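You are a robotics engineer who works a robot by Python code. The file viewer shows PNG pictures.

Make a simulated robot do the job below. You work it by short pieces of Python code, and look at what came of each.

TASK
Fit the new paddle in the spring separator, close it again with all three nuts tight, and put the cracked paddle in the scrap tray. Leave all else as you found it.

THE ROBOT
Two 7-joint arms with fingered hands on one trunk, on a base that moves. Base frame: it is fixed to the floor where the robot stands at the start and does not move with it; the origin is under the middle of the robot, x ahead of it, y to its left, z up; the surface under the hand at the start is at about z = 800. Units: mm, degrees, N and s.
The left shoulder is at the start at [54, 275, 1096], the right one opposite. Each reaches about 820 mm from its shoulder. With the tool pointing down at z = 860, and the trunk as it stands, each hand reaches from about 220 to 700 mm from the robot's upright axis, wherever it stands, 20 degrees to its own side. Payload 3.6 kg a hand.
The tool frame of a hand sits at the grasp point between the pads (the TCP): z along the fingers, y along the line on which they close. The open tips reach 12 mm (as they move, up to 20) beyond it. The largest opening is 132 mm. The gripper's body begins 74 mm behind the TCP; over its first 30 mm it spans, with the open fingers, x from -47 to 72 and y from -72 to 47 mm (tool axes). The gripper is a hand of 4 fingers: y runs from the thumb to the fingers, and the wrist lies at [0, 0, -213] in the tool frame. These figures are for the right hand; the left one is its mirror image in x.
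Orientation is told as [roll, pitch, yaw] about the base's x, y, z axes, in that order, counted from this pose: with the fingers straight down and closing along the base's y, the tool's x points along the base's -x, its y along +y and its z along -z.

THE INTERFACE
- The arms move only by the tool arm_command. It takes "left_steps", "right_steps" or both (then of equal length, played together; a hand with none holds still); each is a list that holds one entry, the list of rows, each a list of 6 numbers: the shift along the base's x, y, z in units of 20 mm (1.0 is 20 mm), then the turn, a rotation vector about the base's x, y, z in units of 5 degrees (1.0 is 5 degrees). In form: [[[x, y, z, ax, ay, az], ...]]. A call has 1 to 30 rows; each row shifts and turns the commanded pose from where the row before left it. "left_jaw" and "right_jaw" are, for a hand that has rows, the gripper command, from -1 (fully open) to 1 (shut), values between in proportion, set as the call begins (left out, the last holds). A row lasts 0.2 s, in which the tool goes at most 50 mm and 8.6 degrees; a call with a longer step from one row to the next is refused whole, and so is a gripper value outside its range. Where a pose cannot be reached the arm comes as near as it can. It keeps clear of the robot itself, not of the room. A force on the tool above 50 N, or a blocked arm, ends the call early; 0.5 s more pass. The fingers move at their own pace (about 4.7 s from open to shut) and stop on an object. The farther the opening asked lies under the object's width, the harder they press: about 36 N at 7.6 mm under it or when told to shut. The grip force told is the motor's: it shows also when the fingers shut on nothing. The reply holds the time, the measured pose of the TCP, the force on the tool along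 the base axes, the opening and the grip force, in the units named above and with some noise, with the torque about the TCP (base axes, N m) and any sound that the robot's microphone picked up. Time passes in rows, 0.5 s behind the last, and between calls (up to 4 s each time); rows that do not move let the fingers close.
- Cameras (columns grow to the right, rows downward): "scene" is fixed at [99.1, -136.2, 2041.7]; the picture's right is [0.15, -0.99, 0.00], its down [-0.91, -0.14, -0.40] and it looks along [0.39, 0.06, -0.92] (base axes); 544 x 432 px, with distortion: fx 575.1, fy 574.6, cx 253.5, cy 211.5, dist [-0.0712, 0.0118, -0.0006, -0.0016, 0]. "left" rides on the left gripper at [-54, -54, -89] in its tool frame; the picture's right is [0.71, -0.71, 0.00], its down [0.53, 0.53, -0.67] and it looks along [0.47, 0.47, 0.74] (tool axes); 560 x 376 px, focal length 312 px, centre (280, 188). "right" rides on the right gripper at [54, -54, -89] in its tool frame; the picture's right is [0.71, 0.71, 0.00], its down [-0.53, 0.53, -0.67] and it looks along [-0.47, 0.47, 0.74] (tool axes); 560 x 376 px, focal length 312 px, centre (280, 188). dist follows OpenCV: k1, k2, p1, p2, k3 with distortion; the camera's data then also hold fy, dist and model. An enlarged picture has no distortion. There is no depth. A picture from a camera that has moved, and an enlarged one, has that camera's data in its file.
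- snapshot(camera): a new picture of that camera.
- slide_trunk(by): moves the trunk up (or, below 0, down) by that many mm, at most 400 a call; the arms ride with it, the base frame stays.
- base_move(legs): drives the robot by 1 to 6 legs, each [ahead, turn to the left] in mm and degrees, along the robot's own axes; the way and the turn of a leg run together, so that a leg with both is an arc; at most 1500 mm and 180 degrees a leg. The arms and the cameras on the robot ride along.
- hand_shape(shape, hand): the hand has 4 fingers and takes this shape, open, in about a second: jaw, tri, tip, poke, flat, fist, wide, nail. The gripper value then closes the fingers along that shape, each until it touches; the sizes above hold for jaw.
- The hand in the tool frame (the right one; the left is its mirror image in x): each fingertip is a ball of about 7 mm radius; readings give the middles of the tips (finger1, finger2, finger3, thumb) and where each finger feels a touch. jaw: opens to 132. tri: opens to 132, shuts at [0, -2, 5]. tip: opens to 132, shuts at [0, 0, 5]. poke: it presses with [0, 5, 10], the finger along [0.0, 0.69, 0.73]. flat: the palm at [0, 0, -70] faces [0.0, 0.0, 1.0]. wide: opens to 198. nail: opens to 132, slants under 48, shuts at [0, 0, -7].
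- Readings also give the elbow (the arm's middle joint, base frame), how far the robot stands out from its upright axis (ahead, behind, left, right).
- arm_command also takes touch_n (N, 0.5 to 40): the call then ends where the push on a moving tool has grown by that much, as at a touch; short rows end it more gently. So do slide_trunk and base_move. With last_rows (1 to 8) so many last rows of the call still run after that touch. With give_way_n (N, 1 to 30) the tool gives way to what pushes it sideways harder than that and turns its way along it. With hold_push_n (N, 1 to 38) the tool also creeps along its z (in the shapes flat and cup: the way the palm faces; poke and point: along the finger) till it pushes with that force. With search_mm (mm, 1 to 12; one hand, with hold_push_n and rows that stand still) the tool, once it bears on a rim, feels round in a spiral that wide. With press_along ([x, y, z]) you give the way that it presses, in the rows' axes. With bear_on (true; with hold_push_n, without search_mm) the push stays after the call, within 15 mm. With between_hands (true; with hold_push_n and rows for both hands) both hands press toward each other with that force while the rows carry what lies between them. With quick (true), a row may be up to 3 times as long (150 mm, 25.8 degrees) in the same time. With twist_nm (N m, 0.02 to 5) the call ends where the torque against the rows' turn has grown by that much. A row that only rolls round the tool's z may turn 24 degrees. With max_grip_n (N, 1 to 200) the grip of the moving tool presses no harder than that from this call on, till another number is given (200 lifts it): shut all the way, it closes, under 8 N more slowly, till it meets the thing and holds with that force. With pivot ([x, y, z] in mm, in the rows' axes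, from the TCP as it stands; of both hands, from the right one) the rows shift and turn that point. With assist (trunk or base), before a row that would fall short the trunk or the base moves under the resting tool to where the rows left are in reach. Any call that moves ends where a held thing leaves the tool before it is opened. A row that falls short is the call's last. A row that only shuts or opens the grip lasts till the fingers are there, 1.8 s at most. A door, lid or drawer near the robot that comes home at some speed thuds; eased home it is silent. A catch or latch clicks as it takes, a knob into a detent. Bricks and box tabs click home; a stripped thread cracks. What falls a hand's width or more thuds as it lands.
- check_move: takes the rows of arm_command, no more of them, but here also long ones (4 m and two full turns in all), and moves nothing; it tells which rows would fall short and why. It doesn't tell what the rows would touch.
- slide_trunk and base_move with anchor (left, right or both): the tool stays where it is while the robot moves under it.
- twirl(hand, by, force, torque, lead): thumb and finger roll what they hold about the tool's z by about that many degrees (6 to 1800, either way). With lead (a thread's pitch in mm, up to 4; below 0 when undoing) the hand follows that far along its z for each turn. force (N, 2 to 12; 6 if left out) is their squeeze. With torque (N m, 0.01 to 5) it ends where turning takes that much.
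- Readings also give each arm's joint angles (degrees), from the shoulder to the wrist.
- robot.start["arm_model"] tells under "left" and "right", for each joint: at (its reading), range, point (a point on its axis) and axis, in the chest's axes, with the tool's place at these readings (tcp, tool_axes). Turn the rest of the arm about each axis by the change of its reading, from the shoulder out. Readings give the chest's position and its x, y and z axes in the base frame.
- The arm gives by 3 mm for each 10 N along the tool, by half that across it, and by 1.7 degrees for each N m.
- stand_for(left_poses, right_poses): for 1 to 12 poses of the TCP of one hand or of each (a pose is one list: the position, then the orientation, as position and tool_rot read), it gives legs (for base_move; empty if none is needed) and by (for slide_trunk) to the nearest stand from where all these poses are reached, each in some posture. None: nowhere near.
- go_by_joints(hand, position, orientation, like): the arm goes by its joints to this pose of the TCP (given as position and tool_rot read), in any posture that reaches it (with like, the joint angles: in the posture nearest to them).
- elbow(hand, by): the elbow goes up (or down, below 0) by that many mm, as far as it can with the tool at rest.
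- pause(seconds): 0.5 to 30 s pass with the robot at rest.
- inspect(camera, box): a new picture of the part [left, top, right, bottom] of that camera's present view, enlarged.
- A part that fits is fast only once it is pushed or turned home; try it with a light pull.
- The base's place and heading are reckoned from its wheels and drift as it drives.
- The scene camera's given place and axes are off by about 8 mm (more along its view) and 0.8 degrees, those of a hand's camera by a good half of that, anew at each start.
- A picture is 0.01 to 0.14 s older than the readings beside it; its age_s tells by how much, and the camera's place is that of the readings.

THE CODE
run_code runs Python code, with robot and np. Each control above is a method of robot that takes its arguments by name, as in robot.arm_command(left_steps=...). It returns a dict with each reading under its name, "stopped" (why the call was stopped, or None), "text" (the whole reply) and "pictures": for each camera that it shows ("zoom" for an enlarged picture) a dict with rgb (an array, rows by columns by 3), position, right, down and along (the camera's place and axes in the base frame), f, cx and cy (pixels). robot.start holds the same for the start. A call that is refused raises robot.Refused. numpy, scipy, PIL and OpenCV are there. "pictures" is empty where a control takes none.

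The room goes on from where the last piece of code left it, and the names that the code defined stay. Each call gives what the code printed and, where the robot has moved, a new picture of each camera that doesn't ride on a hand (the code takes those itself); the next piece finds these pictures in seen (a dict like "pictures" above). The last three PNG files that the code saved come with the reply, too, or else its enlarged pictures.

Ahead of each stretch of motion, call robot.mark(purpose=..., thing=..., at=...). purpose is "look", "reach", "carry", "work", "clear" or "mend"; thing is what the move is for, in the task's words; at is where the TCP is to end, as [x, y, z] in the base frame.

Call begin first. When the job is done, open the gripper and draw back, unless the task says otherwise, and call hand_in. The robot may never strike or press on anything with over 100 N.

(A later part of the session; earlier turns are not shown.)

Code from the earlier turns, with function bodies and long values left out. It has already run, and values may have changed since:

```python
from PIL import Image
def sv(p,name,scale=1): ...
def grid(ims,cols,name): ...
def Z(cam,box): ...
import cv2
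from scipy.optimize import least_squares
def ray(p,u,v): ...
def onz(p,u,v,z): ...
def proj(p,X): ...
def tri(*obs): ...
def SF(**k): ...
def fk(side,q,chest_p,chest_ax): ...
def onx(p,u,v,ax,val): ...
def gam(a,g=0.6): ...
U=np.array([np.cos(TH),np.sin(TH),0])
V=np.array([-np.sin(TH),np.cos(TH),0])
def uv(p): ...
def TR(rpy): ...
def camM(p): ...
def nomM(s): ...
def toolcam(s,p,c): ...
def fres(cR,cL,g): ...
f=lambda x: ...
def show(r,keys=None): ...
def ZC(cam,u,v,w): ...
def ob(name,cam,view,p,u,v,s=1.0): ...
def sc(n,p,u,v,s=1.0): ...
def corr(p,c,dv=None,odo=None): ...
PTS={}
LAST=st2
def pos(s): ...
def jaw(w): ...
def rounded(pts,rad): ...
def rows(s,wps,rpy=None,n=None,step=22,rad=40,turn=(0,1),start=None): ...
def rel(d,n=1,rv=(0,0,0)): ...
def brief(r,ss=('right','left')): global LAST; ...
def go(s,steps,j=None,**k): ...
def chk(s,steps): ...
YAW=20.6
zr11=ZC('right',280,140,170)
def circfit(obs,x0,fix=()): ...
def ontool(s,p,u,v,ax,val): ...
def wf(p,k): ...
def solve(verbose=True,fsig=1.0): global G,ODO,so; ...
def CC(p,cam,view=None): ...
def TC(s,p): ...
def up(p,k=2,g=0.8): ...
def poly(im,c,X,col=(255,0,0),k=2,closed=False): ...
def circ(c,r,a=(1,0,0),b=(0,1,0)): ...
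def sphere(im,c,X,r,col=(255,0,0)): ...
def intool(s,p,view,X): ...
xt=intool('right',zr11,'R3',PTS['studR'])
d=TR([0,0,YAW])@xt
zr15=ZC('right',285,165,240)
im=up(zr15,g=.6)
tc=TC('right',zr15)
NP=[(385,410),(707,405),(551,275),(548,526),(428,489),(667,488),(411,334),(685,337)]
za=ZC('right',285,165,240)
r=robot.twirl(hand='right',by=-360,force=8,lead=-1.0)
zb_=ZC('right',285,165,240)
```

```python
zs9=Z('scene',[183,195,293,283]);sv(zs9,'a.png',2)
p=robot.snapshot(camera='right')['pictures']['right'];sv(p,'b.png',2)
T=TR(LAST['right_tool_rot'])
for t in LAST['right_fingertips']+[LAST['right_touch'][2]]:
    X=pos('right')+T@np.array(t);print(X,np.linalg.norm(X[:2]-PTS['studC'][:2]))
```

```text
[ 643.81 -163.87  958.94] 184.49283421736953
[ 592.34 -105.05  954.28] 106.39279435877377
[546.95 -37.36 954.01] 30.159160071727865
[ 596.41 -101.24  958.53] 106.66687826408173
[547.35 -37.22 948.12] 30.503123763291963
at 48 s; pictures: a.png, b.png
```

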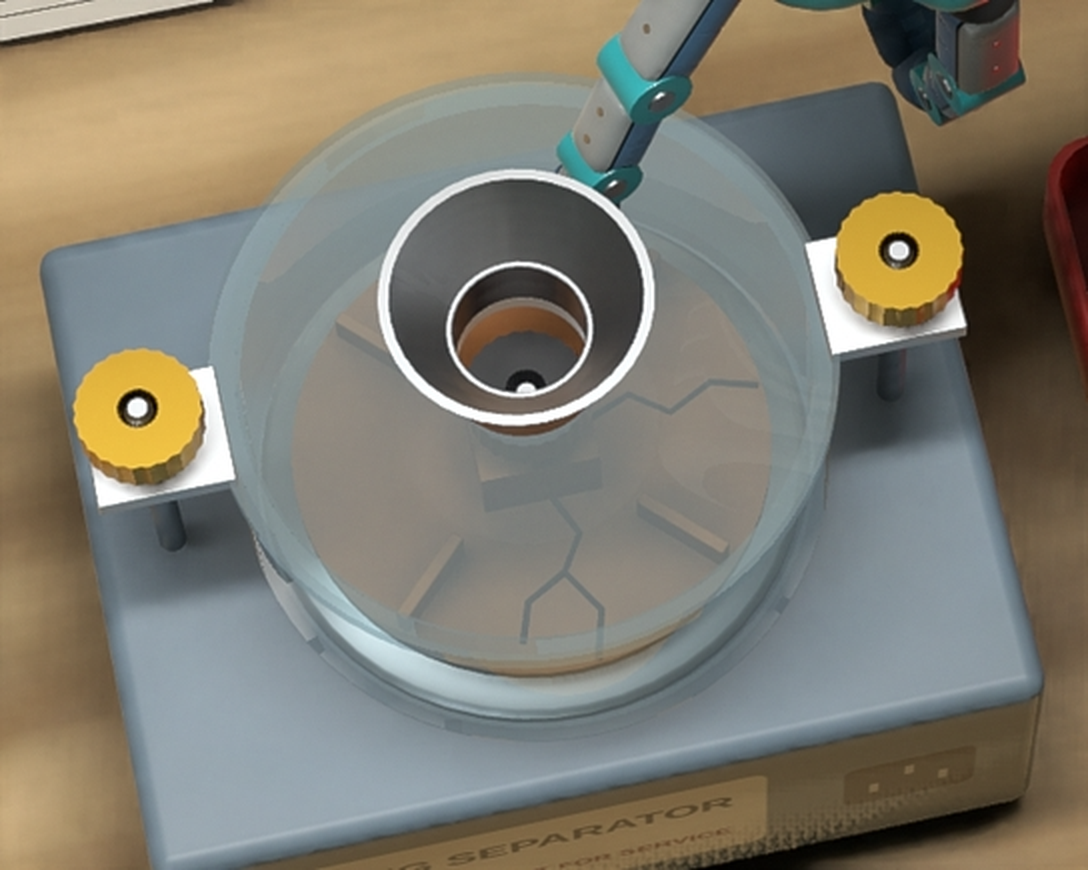

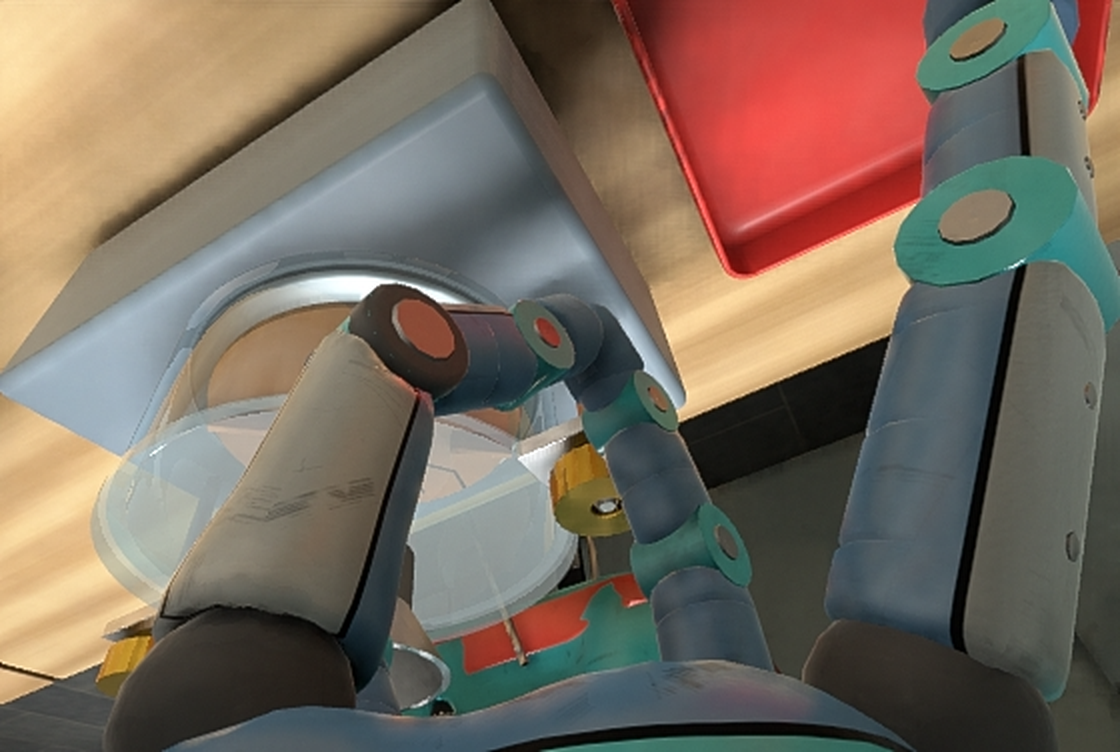

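```python
robot.mark(purpose='mend',thing='right brass nut',at=[546,-104,964])
rw=rows('right',[[603,-110,985],[590,-108,1008],[546,-104,1005]],[0,0,YAW],n=22,rad=25,turn=(0.03,1));chk('right',rw)
print(np.abs(np.array(rw[0])).max(0))
r=go('right',rw,jaw(32))
r=brief(robot.hand_shape(shape='jaw',hand='right'),('right',))
r=go('right',rel([0,0,0],2),jaw(32))
z=robot.snapshot(camera='right')['pictures']['right'];R5=z;sv(z,'a.png',2)
def tipview(s,name,w=240,extra=None,g=.6,c=(285,165)):
    z=ZC(s,*c,w);im=up(z,g=g)
    for t in LAST[s+'_fingertips']:sphere(im,TC(s,z),t,7.5)
    if extra:extra(im,z)
    Image.fromarray(im).save(name);return z
zr16=tipview('right','b.png',extra=lambda im,z:poly(im,TC('right',z),[[0,0,0],[0,0,120]],(0,255,0)))
```

```text
every row is in reach
right fingertips at the last pose, as now bent (base frame): [[473.0, -131.0, 1002.0], [545.0, -100.0, 999.0], [622.0, -76.0, 1003.0], [546.0, -104.0, 1004.0]]
[0.27 0.06 0.26 0.   0.1  1.32]
t 53.3 stopped None chest [136.9, -2.4, 1070.6]
  right [546.0, -103.5, 1004.9] [-0.1, 0.3, 20.1] F [0.3, 0.8, -0.2] T [0.06, 0.0, 0.01] open 31.5 grip 0.1 
   tips [[95.7, 0.3, -9.3], [-0.2, 23.0, 5.0], [-95.7, 0.5, -9.5], [0.1, -22.4, 5.1]] q [98.7, 75.1, -68.3, 124.0, -66.5, 93.6, 162.5] elbow uv [ 352.42 -561.  ]
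  * right joints allow a turn about the tool's z of [10.0, -340.0]
t 54.2 stopped None chest [136.8, -2.3, 1070.6]
  right [545.8, -103.3, 1004.8] [-0.1, 0.3, 20.2] F [-0.6, 0.1, 0.4] T [0.03, 0.0, 0.02] open 130.9 grip 0.0 
   tips [[73.6, -0.1, 5.8], [0.5, 71.9, 6.5], [-73.8, 0.4, 4.9], [-0.1, -72.4, 6.3]] q [98.7, 75.1, -68.3, 124.0, -66.5, 93.6, 162.5] elbow uv [ 352.42 -561.  ]
t 56.7 stopped None chest [136.8, -2.4, 1070.6]
  right [545.9, -103.3, 1004.8] [-0.1, 0.3, 20.2] F [-0.2, -0.1, 0.2] T [-0.02, 0.03, -0.01] open 32.7 grip 0.0 
   tips [[19.7, -0.1, 5.0], [0.1, 20.1, 3.8], [-19.5, 0.5, 4.3], [0.1, -23.2, 4.4]] q [98.7, 75.1, -68.3, 124.0, -66.5, 93.6, 162.5] elbow uv [ 352.42 -561.  ]
  * left_mean force [-0.04, 0.06, -0.07]
  * right_mean force [-0.09, -0.04, -0.03]
  * right joints allow a turn about the tool's z of [10.0, -340.0]
at 57 s; pictures: scene, a.png, b.png
```

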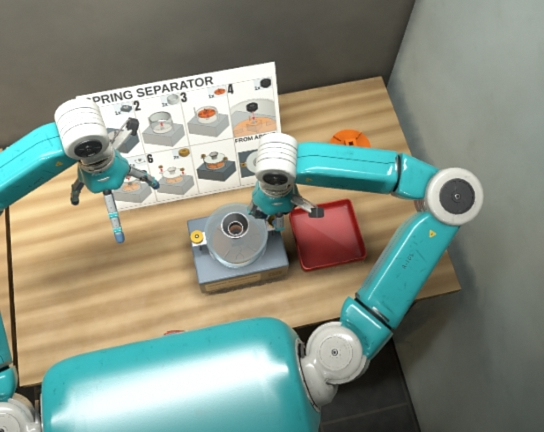

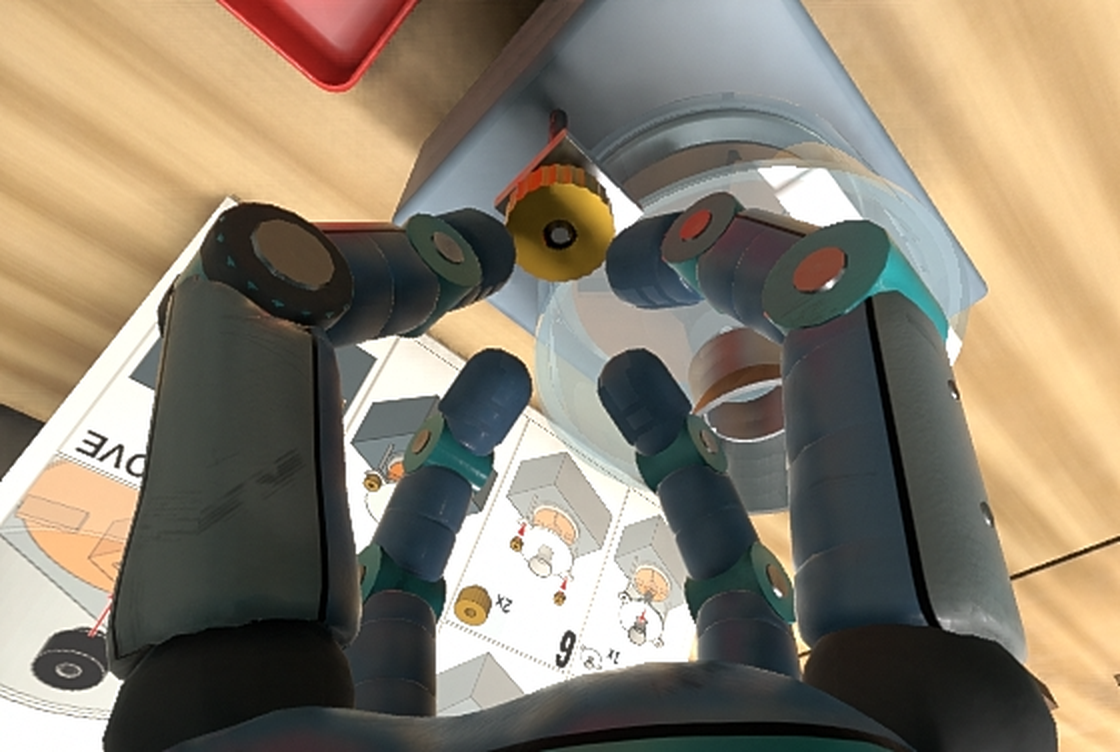

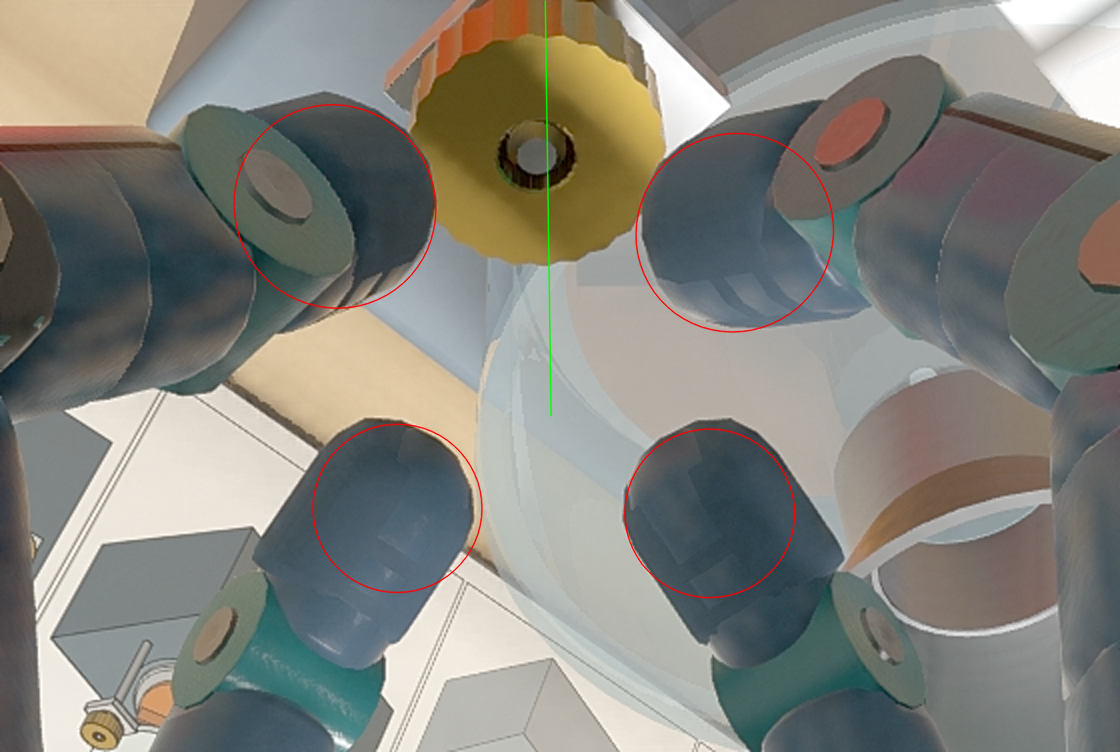

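```python
for n,u,v,s in (('studR',536,156,.7),('earR_fr',386,91,1),('earR_nl',730,103,1),('studC',921,376,1)): ob(n,'right','R5',zr16,u/2,v/2,s if 'ear' not in n else 15)
solve(['studR','studC','studL','earR_nr'])
xt=intool('right',zr16,'R5',PTS['studR']);print(xt,zr16['position'])
d=TR(LAST['right_tool_rot'])@(xt-[0,-0.6,0.3]);print(d)
robot.mark(purpose='reach',thing='right brass nut',at=[546,-104,964])
r=go('right',rows('right',[pos('right')+[d[0],d[1],-15],pos('right')+d],[0,0,20.2],n=6),jaw(37),touch_n=4)
def nutx(im,z,s='right',zz=0,rr=13):
    poly(im,TC(s,z),circ([0,0,zz],rr),(0,255,0));poly(im,TC(s,z),circ([0,0,zz],2),(0,255,0))
zr17=tipview('right','a.png',extra=nutx)
```

```text
cal {'scene': array([  0.9 ,  24.41, -12.48,   1.04,  -0.28,   1.29]), 'right': array([-1.76,  3.14,  0.78,  0.15,  0.3 , -0.21]), 'left': array([ 0.74,  1.44, -7.38, -0.11, -0.02,  0.06])} odo [ 0.83 -2.41 -0.17] G [ 68.73   7.3  -11.9 ] fs [ 0.78 -0.12 -0.34] [0.72 0.45 0.91] pairs [[ 35.91 -11.05]] cost 144.1969528097612 107
earR_nr [ 538.48 -119.17  947.52] [0.51 0.59 1.06]
studC [517.76 -29.08 927.04] [0.56 0.65 1.06]
studL [490.1   45.75 963.11] [0.66 0.73 1.04]
studR [ 545.95 -103.86  963.08] [0.5  0.61 1.02]
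res studR S [ 0.02 -1.91]
res studC S [0.78 3.64]
res earR_nr S [-0.3 -2.2]
res crY S [0.52 2.37]
res earL_nr R0 [-1.23  3.67]
res sh3 R0 [-2.29  0.69]
res sh4 R0 [-3.21  1.85]
res sh6 S [ 1.31 -3.83]
res sh6 R0 [ 4.24 -5.33]
res studC R3 [-2.05  1.89]
res sh6 R3 [ 3.5  -0.28]
{'R0': array([ 0.02, -0.05,  1.11, -0.3 ,  0.04,  0.  ]), 'R2': array([ 0.02, -0.31,  0.29, -0.03,  0.  , -0.01]), 'R3': array([ 0.24, -0.14, -1.42,  0.12,  0.07,  0.32]), 'R4': array([ 0.88,  1.33,  0.49,  0.08, -0.05, -0.06]), 'R5': array([ 0.68,  0.62,  0.54,  0.1 , -0.06, -0.06])}
(array([ 0.66,  0.82, -0.68, -0.15, -0.67, -1.94, -1.76, -3.  ]), array([ 2.34, -0.6 ,  1.06, -0.88, -1.49, -0.14,  0.36,  0.18, -0.18,
        0.04,  0.09,  0.32,  0.09, -0.01,  0.02, -0.01, -0.54,  0.12,
        0.52, -0.03,  0.17, -0.02, -0.3 , -0.63, -3.57,  1.59]), array([ 0.05,  0.42, -0.4 , -0.12,  0.14,  0.11,  1.28,  0.11, -0.07,
        0.16, -0.47,  0.16]))
[-0.98 -0.68 42.47] [ 512.3 -173.3 1093.8]
[  0.76   0.11 -42.17]
t 58.8 stopped None chest [136.9, -2.3, 1070.6]
  right [547.9, -104.8, 962.2] [-0.2, -0.1, 20.3] F [0.6, 0.2, 1.0] T [0.03, 0.03, -0.01] open 36.6 grip 0.1 
   tips [[24.9, 0.1, 4.3], [0.3, 25.0, 5.4], [-25.1, 0.2, 4.0], [0.6, -25.0, 4.5]] q [94.0, 74.6, -70.5, 127.1, -72.6, 89.4, 163.6] elbow uv [ 357.38 -562.31]
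  * right joints allow a turn about the tool's z of [10.0, -340.0]
at 59 s; pictures: scene, a.png
```

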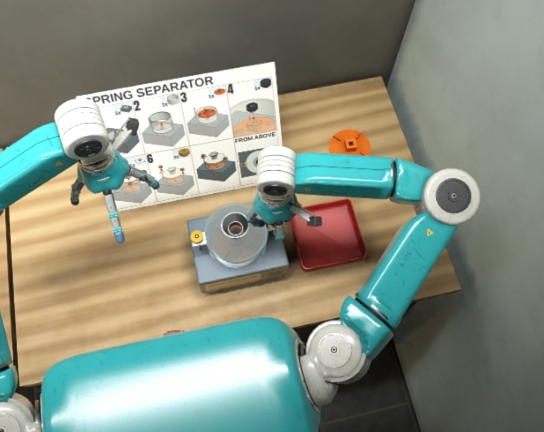

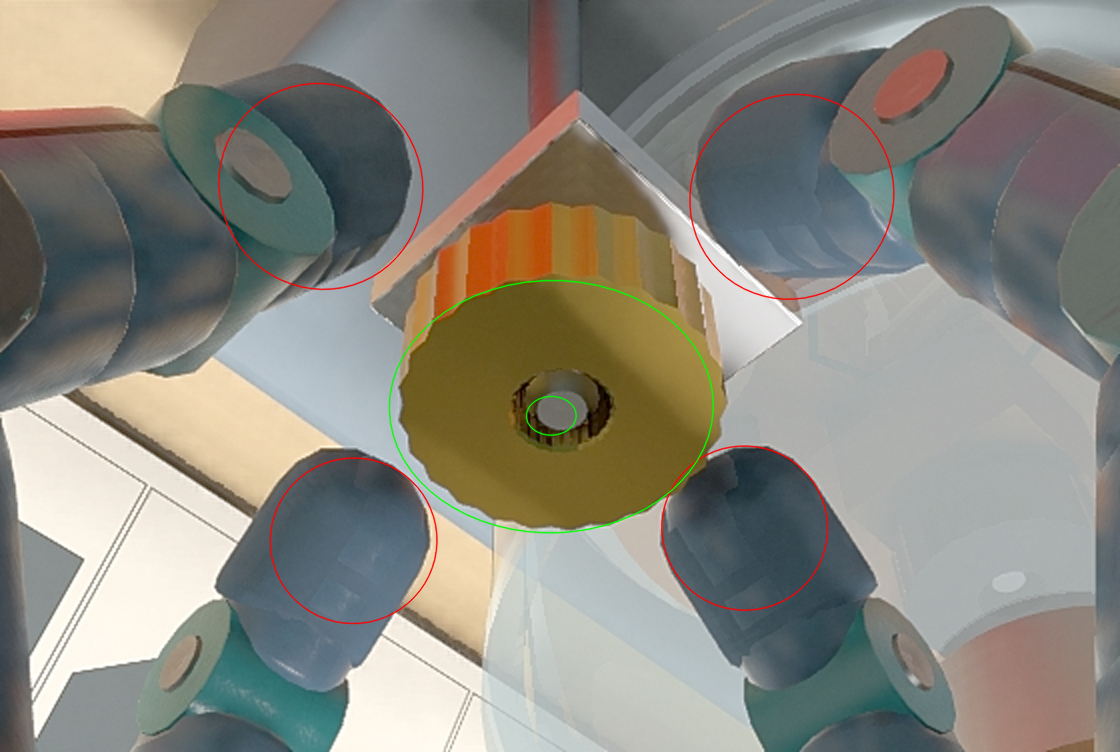

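```python
def TT(s): return TR(LAST[s+'_tool_rot'])
robot.mark(purpose='work',thing='right brass nut',at=[546,-104,963])
r=go('right',rel(TT('right')@[0.8,0.8,0],2),jaw(16),max_grip_n=15)
zr18=tipview('right','a.png',extra=nutx)
print(robot.check_move(right_steps=rel([0,0,1],14,[0,0,320]))['text'])
```

```text
t 60.3 stopped None chest [137.0, -2.4, 1070.6]
  right [546.2, -104.4, 961.3] [-0.2, -0.1, 20.2] F [0.4, -0.4, -0.2] T [-0.03, 0.01, -0.02] open 28.4 grip 12.5 
   tips [[19.1, 0.3, 4.2], [-0.6, 16.9, 2.9], [-15.8, -0.2, 3.8], [-0.1, -18.3, 4.5]] q [93.9, 74.6, -70.5, 127.2, -72.7, 89.3, 163.8] elbow uv [ 357.38 -562.31]
  * right_touch [[13.2, -0.5, 4.0], [0.8, 13.3, 3.8], [-11.9, 1.7, 3.9], [-0.4, -14.1, 3.5]]
  * right joints allow a turn about the tool's z of [10.0, -340.0]
every row is in reach
right fingertips at the last pose, as now bent (base frame): [[528.0, -97.0, 960.0], [552.0, -88.0, 961.0], [561.0, -109.0, 960.0], [540.0, -121.0, 960.0]]
at 60 s; pictures: scene, a.png
```

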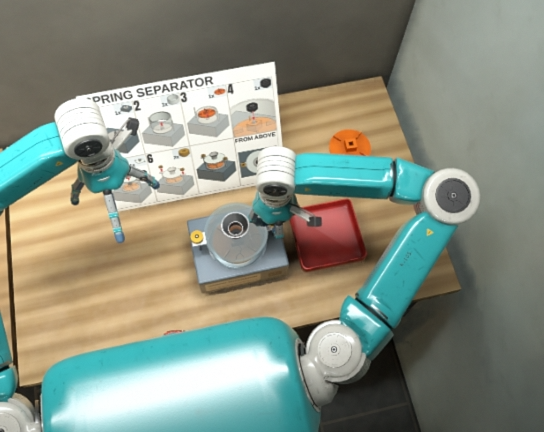

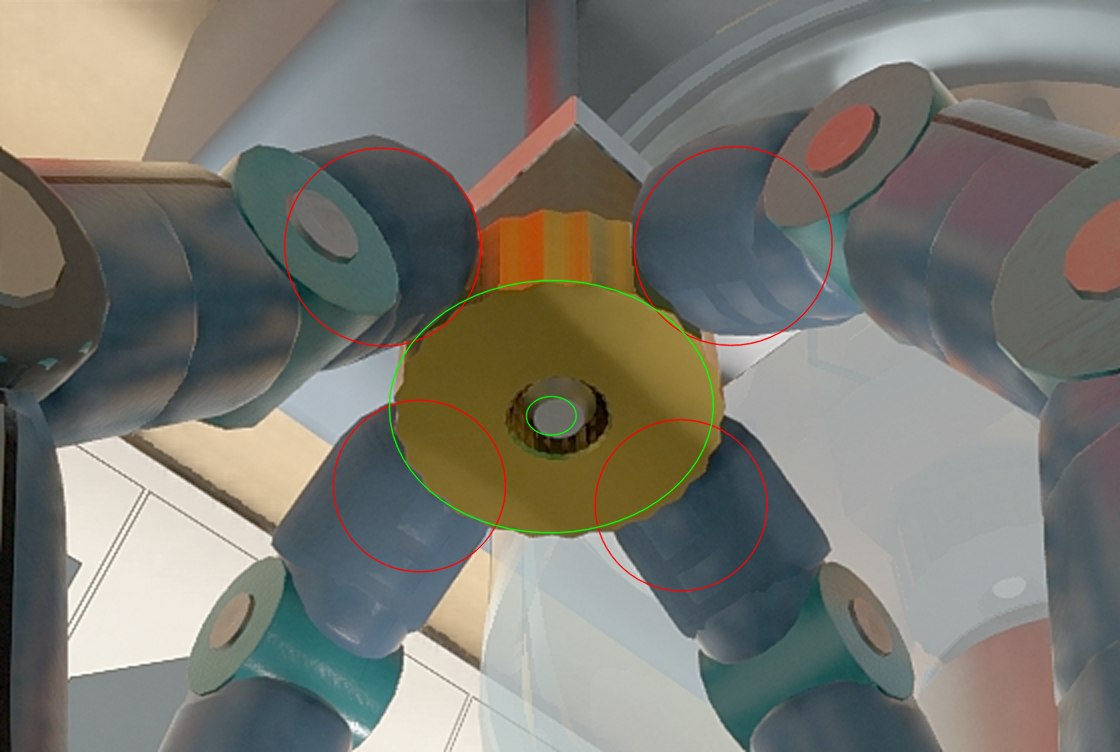

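```python
def spin(deg,dz=0,first=(0,0,0),vmax=23,ramp=(8,16)):
    a=abs(deg);ramp=list(ramp);tail=[12] if a>80 else []
    if a<sum(ramp)+10: ramp=[]
    rest=a-sum(ramp)-sum(tail);n=int(np.ceil(rest/vmax));L=ramp+[rest/n]*n+tail
    o=[[0,0,dz*x/a/20,0,0,np.sign(deg)*x/5] for x in L]
    for k in range(3):o[0][k]+=first[k]/20
    return [[[float(v) for v in row] for row in o]]
r=go('right',spin(315,0.9,first=TT('right')@[0.9,-0.2,0]),twist_nm=0.7)
zr19=tipview('right','a.png',extra=nutx)
```

```text
t 64.0 stopped None chest [137.3, -2.5, 1070.5]
  right [546.5, -104.2, 963.0] [-0.2, 0.0, -24.7] F [3.3, 0.2, -1.3] T [-0.02, 0.02, -0.06] open 28.5 grip 14.8 
   tips [[17.7, 0.4, 3.7], [-0.6, 16.9, 2.9], [-15.6, 0.4, 3.4], [0.0, -16.6, 4.4]] q [78.0, 68.7, -49.9, 126.6, -76.5, 101.5, -148.1] elbow uv [ 372.04 -563.57]
  * right_touch [[14.3, -1.1, 3.4], [0.8, 12.8, 2.4], [-13.2, 0.6, 2.7], [-1.1, -13.9, 3.5]]
  * right joints allow a turn about the tool's z of [320.0, -20.0]
at 64 s; pictures: scene, a.png
```

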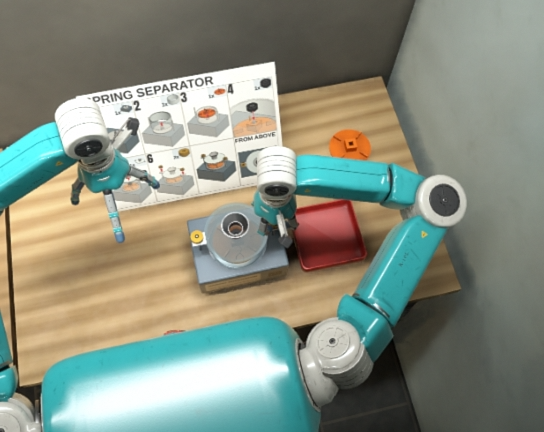

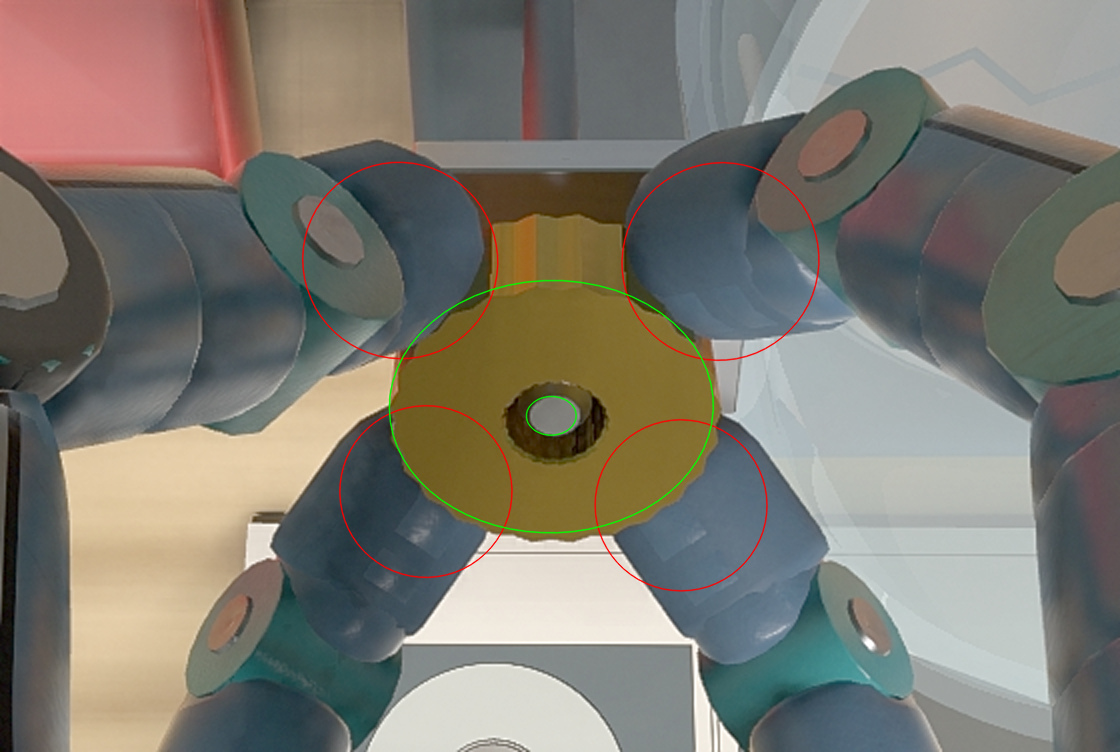

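```python
ZERO=[0,0,0,0,0,0]
def q(s,steps,j=None,**k):
    global LAST
    a={s+'_steps':steps}
    if j is not None:a[s+'_jaw']=j
    r=robot.arm_command(**a,**k);LAST=r
    print(round(r['time'],1),s,r[s+'_position'],r[s+'_tool_rot'],'F',r.get(s+'_mean force',r[s+'_force']),'T',r[s+'_wrist_torque'],'open',r[s+'_opening'],'grip',r[s+'_grip_force'],'q7',r[s+'_joint angles'][6],'touch',[int(t is not None) for t in r.get(s+'_touch',[])],'STOP' if r['stopped'] else '',r['stopped'] or '',{k:r[k] for k in r if 'sound' in k or 'heard' in k})
    return r
def back(s,deg,dz=0,first=(0,0,0),w=35):
    return q(s,[[ZERO,ZERO]+spin(deg,dz,first,ramp=(12,))[0]],jaw(w),twist_nm=0.5)
def grip(s,n=15,w=16,d=(0,0,0)): return q(s,rel(d,1),jaw(w),max_grip_n=n)
r=q('right',[[ZERO]],jaw(35))
r=q('right',spin(-315,0,first=(0.5,0,0),ramp=(12,)))
zr20=tipview('right','a.png',extra=nutx)
r=grip('right')
r=q('right',[spin(320,2.4)[0]+[ZERO,ZERO]],twist_nm=0.7)
zr21=tipview('right','b.png',extra=nutx)
```

```text
64.8 right [545.4, -104.8, 963.4] [0.0, -0.2, -24.9] F [1.85, -1.1, -0.33] T [0.0, 0.0, 0.04] open 32.9 grip 0.1 q7 -147.7 touch [0, 0, 1, 0]   {}
68.4 right [545.0, -104.5, 963.5] [0.1, -0.3, 20.3] F [-0.6, 0.2, 0.9] T [0.02, 0.0, -0.01] open 36.2 grip 0.1 q7 162.8 touch []   {}
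69.6 right [545.3, -104.9, 963.3] [0.1, -0.2, 20.3] F [0.26, -0.63, 0.5] T [0.0, 0.0, 0.01] open 23.9 grip 10.3 q7 162.8 touch [1, 1, 1, 1]   {}
73.3 right [546.2, -105.5, 965.5] [0.1, -0.4, -19.5] F [-1.05, -0.86, -3.71] T [-0.02, -0.02, -0.05] open 23.3 grip 14.7 q7 -152.9 touch [1, 1, 1, 1]   {}
at 73 s; pictures: scene, a.png, b.png
```

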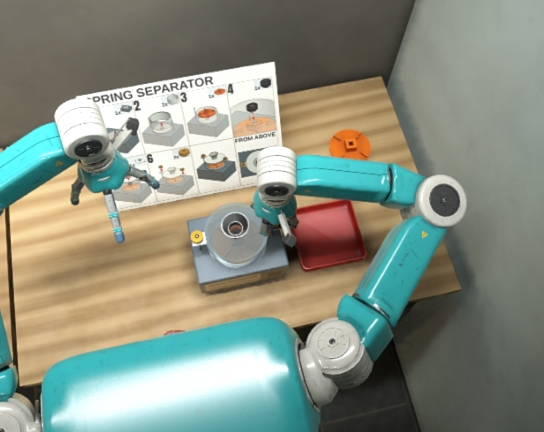

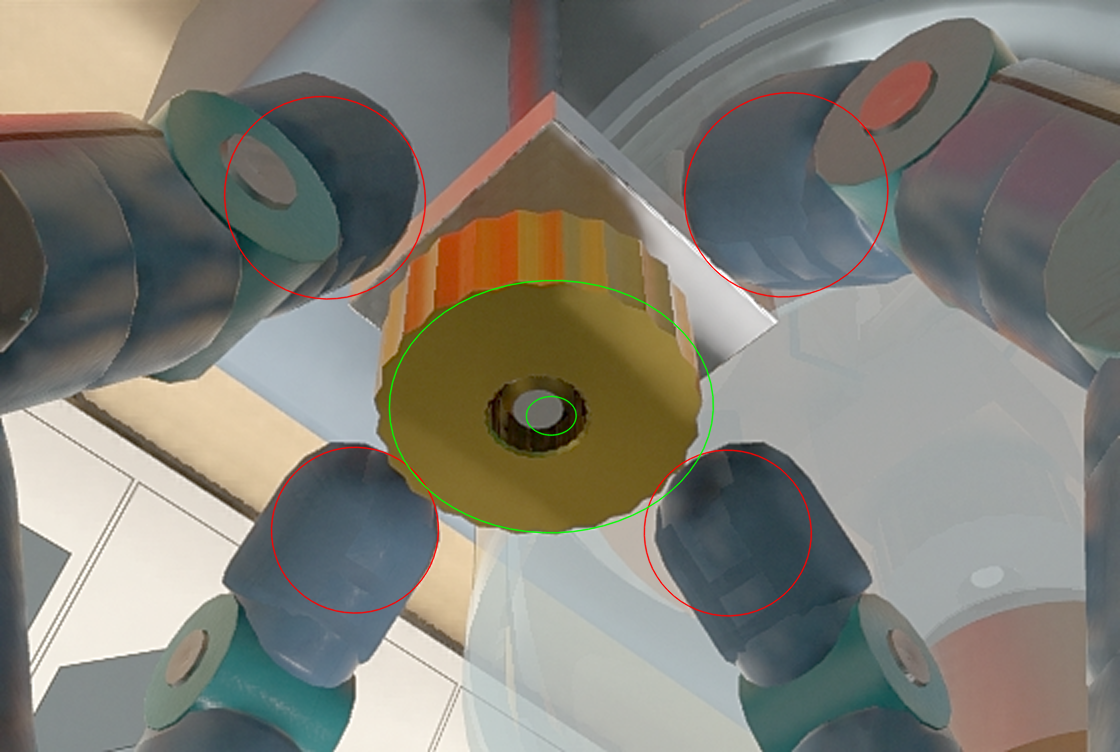

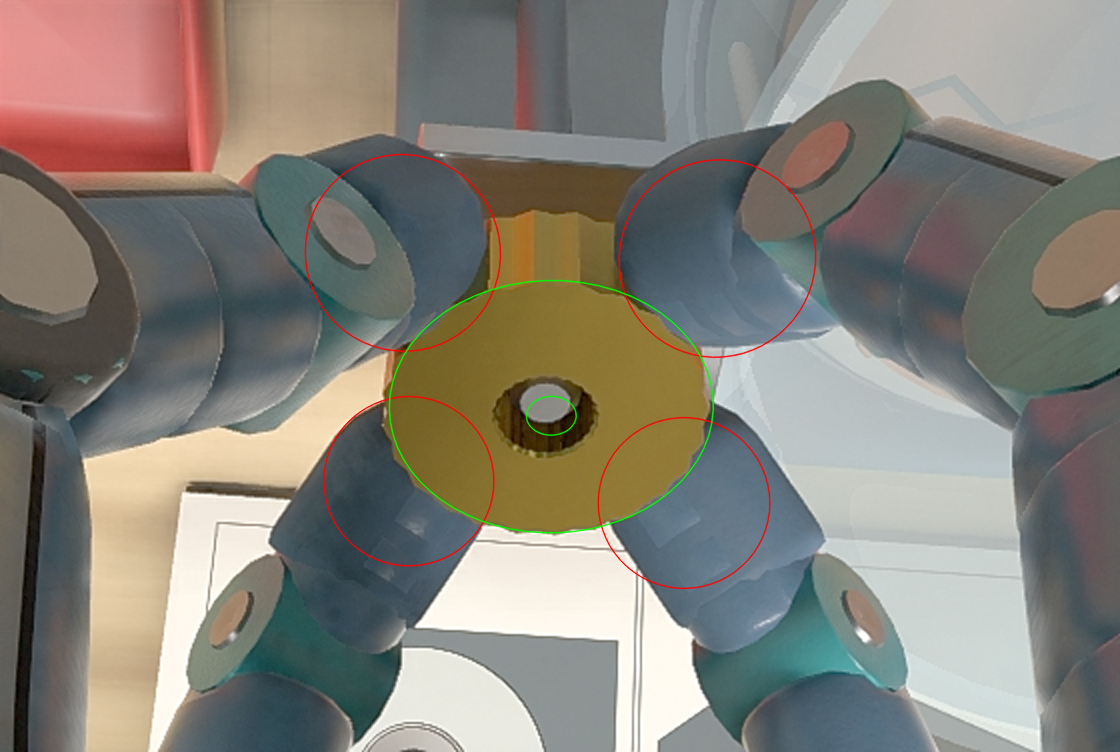

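```python
def undo(s,nmax,deg=320,thr=-1.6):
    for i in range(nmax):
        r=back(s,-deg,-1.5)
        if r['stopped']:return False
        r=grip(s)
        r=q(s,[spin(deg,2.4)[0]+[ZERO,ZERO]],twist_nm=0.7)
        if r['stopped']:return False
        if r[s+'_mean force'][2]>thr:print('free?');return True
    return False
undo('right',3)
z=tipview('right','a.png',extra=nutx)
```

```text
78.4 right [544.3, -102.7, 966.0] [0.0, -0.2, 20.1] F [-0.8, 0.3, -0.1] T [0.02, 0.02, 0.01] open 35.1 grip 0.0 q7 163.1 touch []   {}
79.9 right [546.0, -104.1, 965.5] [0.0, -0.2, 20.4] F [0.03, -0.71, -0.2] T [-0.06, 0.03, -0.03] open 24.0 grip 11.7 q7 163.0 touch [1, 1, 1, 1]   {}
84.0 right [546.5, -103.8, 965.9] [-0.1, -0.4, -19.4] F [0.24, 0.02, -1.23] T [-0.04, 0.02, -0.04] open 23.2 grip 14.8 q7 -153.0 touch [1, 1, 1, 1]   {}
free?
at 84 s; pictures: scene, a.png
```

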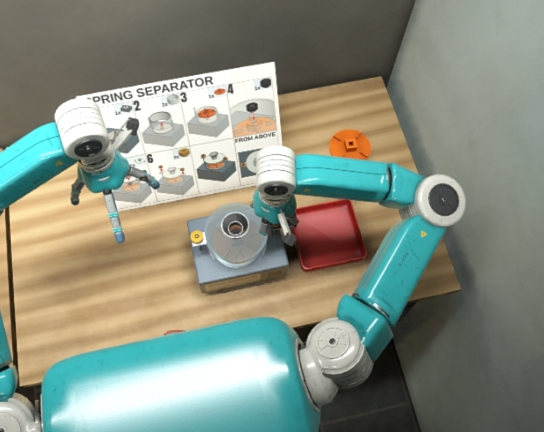

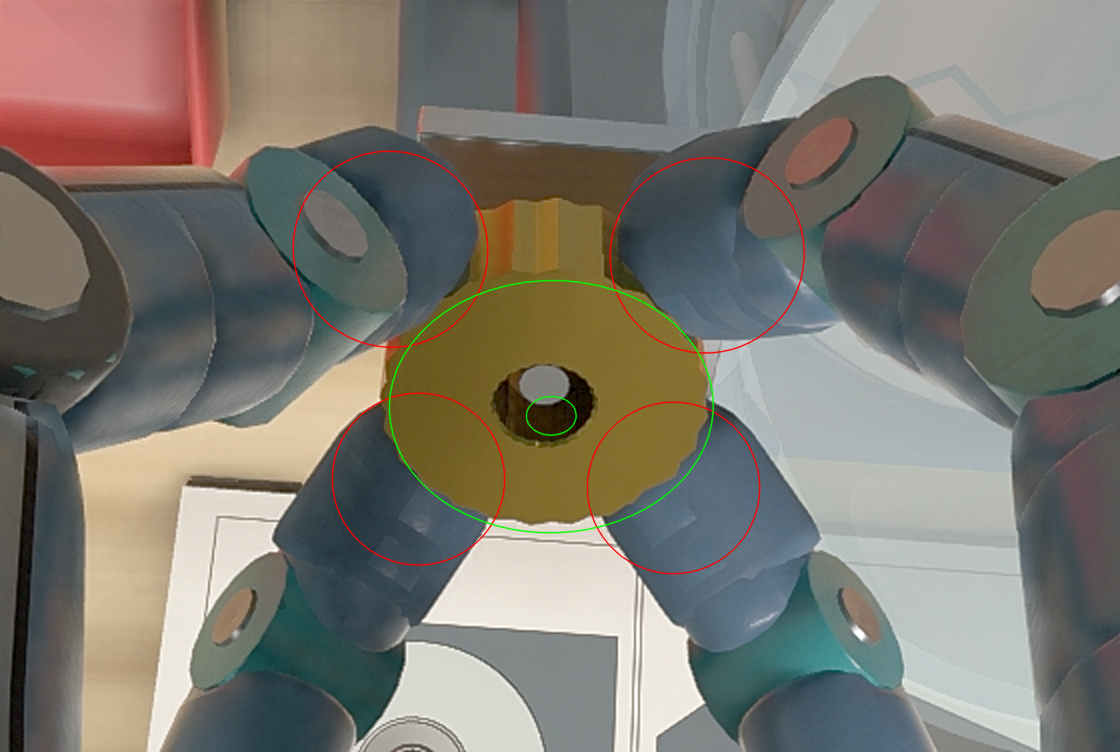

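```python
r=q('right',[rel([0,0,2],1)[0]+[ZERO,ZERO]])
z=tipview('right','a.png',extra=nutx)
def brassedge(z):
    h=cv2.cvtColor(np.ascontiguousarray(z['rgb']).astype(np.uint8),cv2.COLOR_RGB2HSV)
    m=((h[...,0]>14)&(h[...,0]<35)&(h[...,1]>150)&(h[...,2]>25)).astype(np.uint8)
    m=cv2.morphologyEx(m,cv2.MORPH_OPEN,np.ones((3,3),np.uint8))
    n,lab,stt,cen=cv2.connectedComponentsWithStats(m);k=1+np.argmax(stt[1:,4]);x,y,w,hh,_=stt[k]
    return 2*x,2*(x+w),2*(y+hh)
for p in (zr17,zr18,zr19,zr20,zr21,z):print(brassedge(p))
```

```text
85.1 right [546.8, -105.2, 967.8] [-0.2, -0.4, -19.4] F [-0.91, -0.05, -6.52] T [-0.02, 0.06, 0.02] open 23.3 grip 15.2 q7 -153.0 touch [1, 1, 1, 1]   {}
(np.int32(402), np.int32(724), np.int32(528))
(np.int32(396), np.int32(724), np.int32(536))
(np.int32(390), np.int32(720), np.int32(540))
(np.int32(376), np.int32(700), np.int32(532))
(np.int32(384), np.int32(708), np.int32(534))
(np.int32(382), np.int32(706), np.int32(518))
at 85 s; pictures: scene, a.png
```

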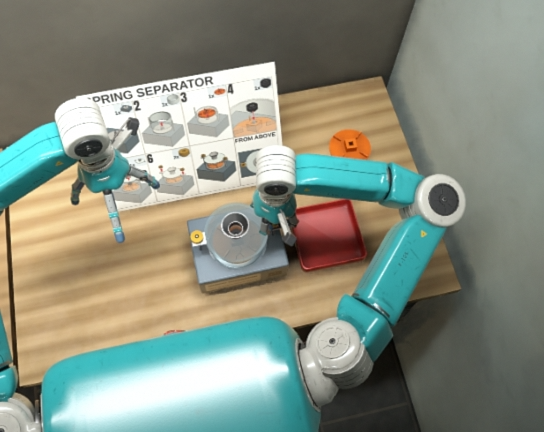

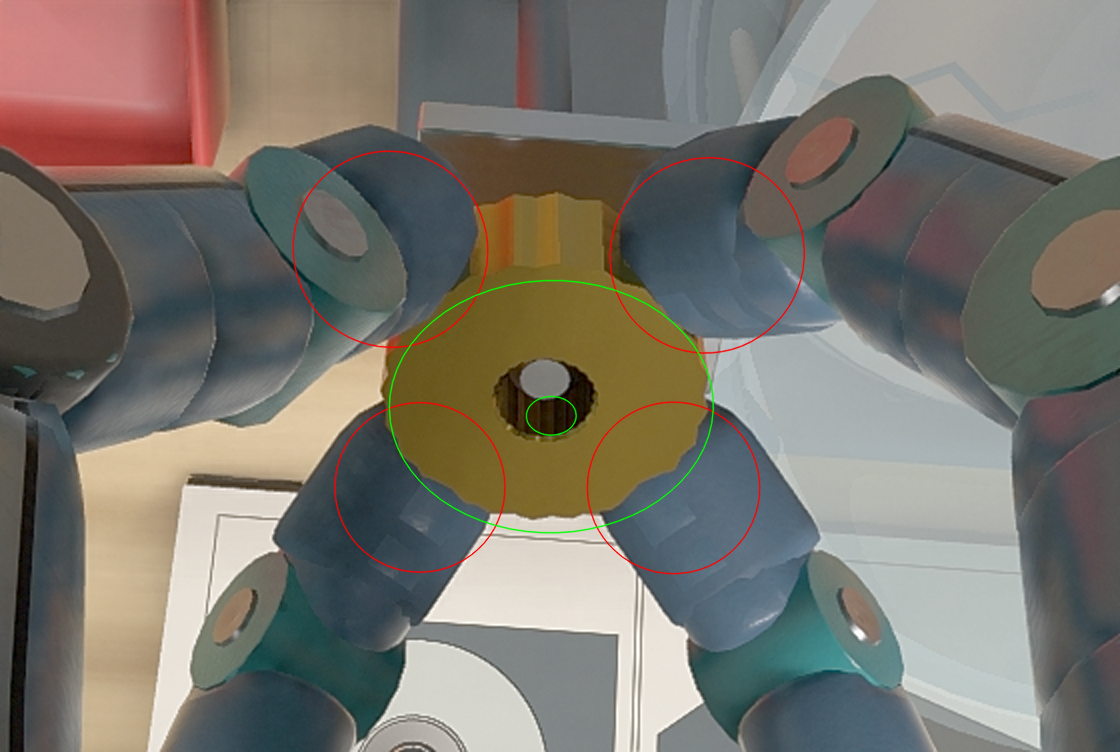

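```python
def nutpos(s,edgef,rr=13):
    z=ZC(s,285,165,240);a,b,c=edgef(z);tc=TC(s,z)
    def f(x):
        P=proj(tc,circ(np.array(tc['right'])*x[0]*[1,1,0]+[0,0,x[1]],rr))*2
        return [(P[:,0].min()+P[:,0].max())/2-(a+b)/2,P[:,1].max()-c]
    x=least_squares(f,[0,0]).x
    return np.array(tc['right'])*x[0]*[1,1,0]+[0,0,x[1]],b-a
def undo(s,nmax,dz0=-1.3,deg=320,thr=-1.8,edgef=brassedge,rr=13,ztop=-0.3):
    for i in range(nmax):
        r=back(s,-deg,dz0 if i==0 else -1.3)
        if r['stopped']:return False
        d=np.zeros(3)
        if edgef:
            x,w=nutpos(s,edgef,rr);print('   nut',x,w);x[2]-=ztop
            if np.abs(x).max()>3:return False
            d=TT(s)@np.where(np.abs(x)>0.6,x*0.7,0)
        r=grip(s,d=d)
        rw=spin(deg,0.9)[0];rw[-1][2]+=1.3/20
        r=q(s,[rw+[ZERO,ZERO]],twist_nm=0.7)
        if r['stopped']:return False
        if r[s+'_mean force'][2]>thr:print('free?');return True
    return False
undo('right',3,dz0=-3.8)
z=tipview('right','a.png',extra=nutx)
```

```text
90.0 right [544.4, -103.5, 966.4] [0.1, 0.0, 20.3] F [0.0, 0.7, 0.4] T [-0.01, 0.03, -0.02] open 35.3 grip 0.0 q7 162.8 touch []   {}
   nut [-0.58 -0.58  1.35] 326
90.7 right [545.9, -105.3, 965.5] [0.1, 0.0, 20.5] F [0.6, -1.6, 1.4] T [-0.05, -0.04, -0.02] open 22.6 grip 4.7 q7 162.7 touch [1, 1, 1, 1]   {}
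94.4 right [545.7, -104.2, 965.4] [-0.1, -0.2, -19.8] F [1.52, -0.24, -5.55] T [0.02, -0.01, 0.01] open 24.8 grip 14.7 q7 -152.9 touch [1, 1, 1, 1]   {}
100.0 right [546.6, -104.6, 966.1] [0.0, -0.2, 20.3] F [0.5, 0.0, -1.1] T [0.0, 0.02, 0.03] open 36.2 grip 0.1 q7 163.1 touch []   {}
   nut [-0.47 -0.47 -0.16] 326
101.2 right [545.2, -104.5, 965.0] [0.0, -0.2, 20.4] F [0.29, -0.18, 0.27] T [0.0, -0.03, -0.01] open 24.2 grip 15.1 q7 162.9 touch [1, 1, 1, 1]   {}
105.0 right [545.9, -103.4, 970.0] [-0.2, 0.0, -19.6] F [-0.43, -0.98, -0.51] T [0.0, -0.01, -0.02] open 23.8 grip 15.0 q7 -153.1 touch [1, 1, 1, 1]   {}
free?
at 105 s; pictures: scene, a.png
```

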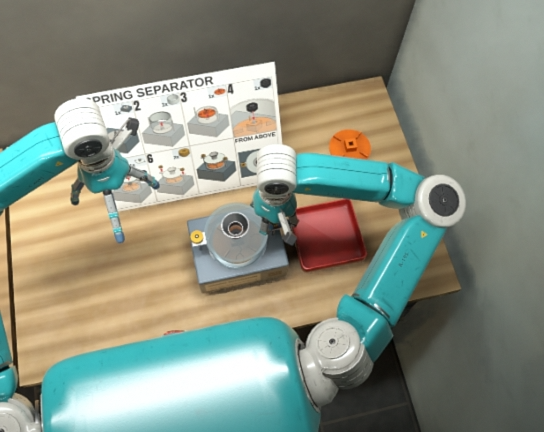

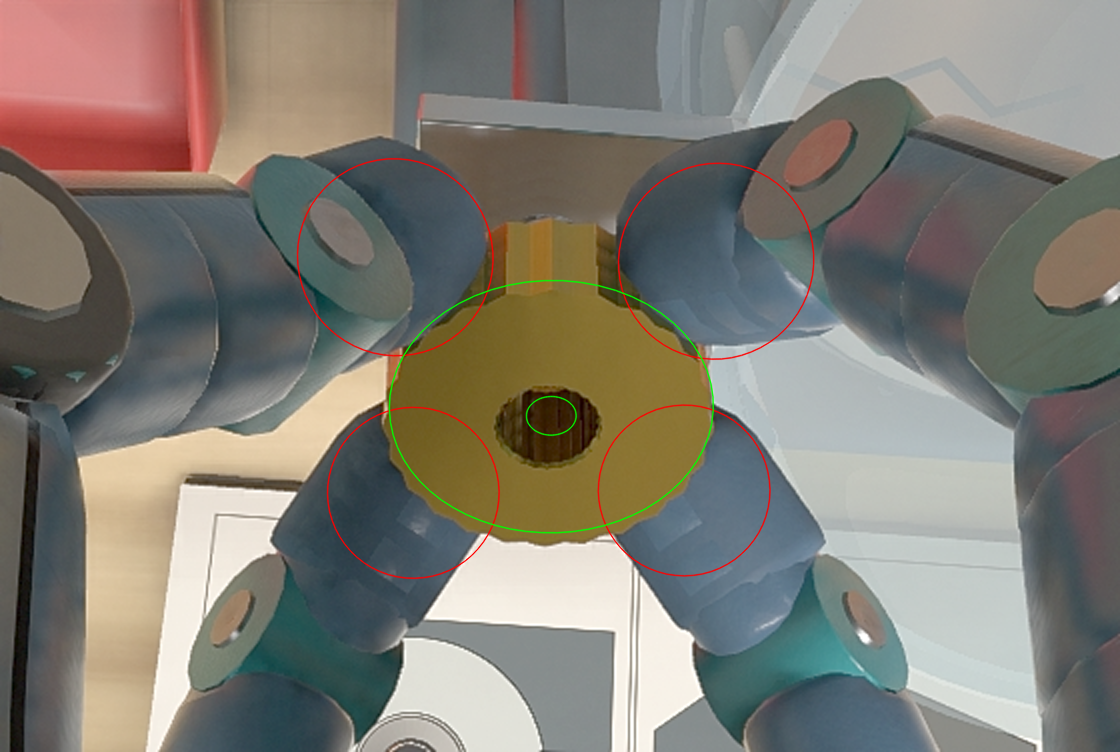

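```python
def xy(u,v,z): return U*u+V*v+[0,0,z]
zRfree=z;print(nutpos('right',brassedge))
PARK_R=xy(590,-435,824);print(PARK_R)
robot.mark(purpose='carry',thing='right brass nut',at=PARK_R.round().tolist())
r=q('right',rel([0,0,26],4),touch_n=5)
zr22=tipview('right','a.png',extra=nutx,c=(285,130))
if not r['stopped']:
    rw=rows('right',[pos('right')+[8,-8,10],[PARK_R[0],PARK_R[1],960],[PARK_R[0],PARK_R[1],845]],[0,0,-45],rad=70);chk('right',rw)
    r=go('right',rw)
    R6=robot.snapshot(camera='right')['pictures']['right'];sv(R6,'b.png',2)
    chk('left',rows('left',[[519,-28,1040],[519,-28,960]],[0,0,YAW]))
```

```text
(array([-0.2 , -0.19, -1.4 ]), np.int32(328))
[ 708.37 -188.5   824.  ]
106.5 right [545.1, -103.9, 996.2] [-0.1, 0.0, -19.7] F [-0.3, -0.3, -0.1] T [0.01, 0.0, -0.02] open 23.9 grip 14.9 q7 -152.7 touch [1, 1, 1, 1]   {}
every row is in reach
right fingertips at the last pose, as now bent (base frame): [[697.0, -177.0, 840.0], [721.0, -177.0, 840.0], [721.0, -201.0, 840.0], [697.0, -201.0, 840.0]]
t 109.8 stopped None chest [137.8, -3.2, 1068.7]
  right [706.9, -187.6, 843.7] [0.1, 0.0, -44.8] F [-0.4, -0.4, -1.0] T [0.01, 0.03, -0.02] open 23.6 grip 14.2 
   tips [[16.0, -0.2, 5.0], [0.3, 14.9, 4.2], [-17.3, -0.1, 4.9], [0.0, -17.2, 4.9]] q [61.1, 70.8, -53.5, 97.2, -93.8, 90.4, -166.2] elbow uv [ 339.82 -588.6 ]
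  * right_touch [[12.2, 0.3, 5.3], [-0.2, 13.2, 4.5], [-13.1, 0.5, 4.7], [-0.1, -12.8, 3.3]]
  * right joints allow a turn about the tool's z of [340.0, 0.0]
left hand would fall short: row 9, 10 (row 9: the arm would meet the robot's body; short by 24.0 mm and 0.0 degrees; no clear posture reaches the last pose from here; it does with the tool turned by [-14.0, -5.0, 0.0] degrees about the base axes; with assist the robot looks for a place from which the rows are in reach)
left fingertips at the last pose, as now bent (base frame): [[608.0, 5.0, 969.0], [493.0, 40.0, 955.0], [429.0, -62.0, 969.0], [544.0, -97.0, 955.0]]
at 110 s; pictures: scene, a.png, b.png
```

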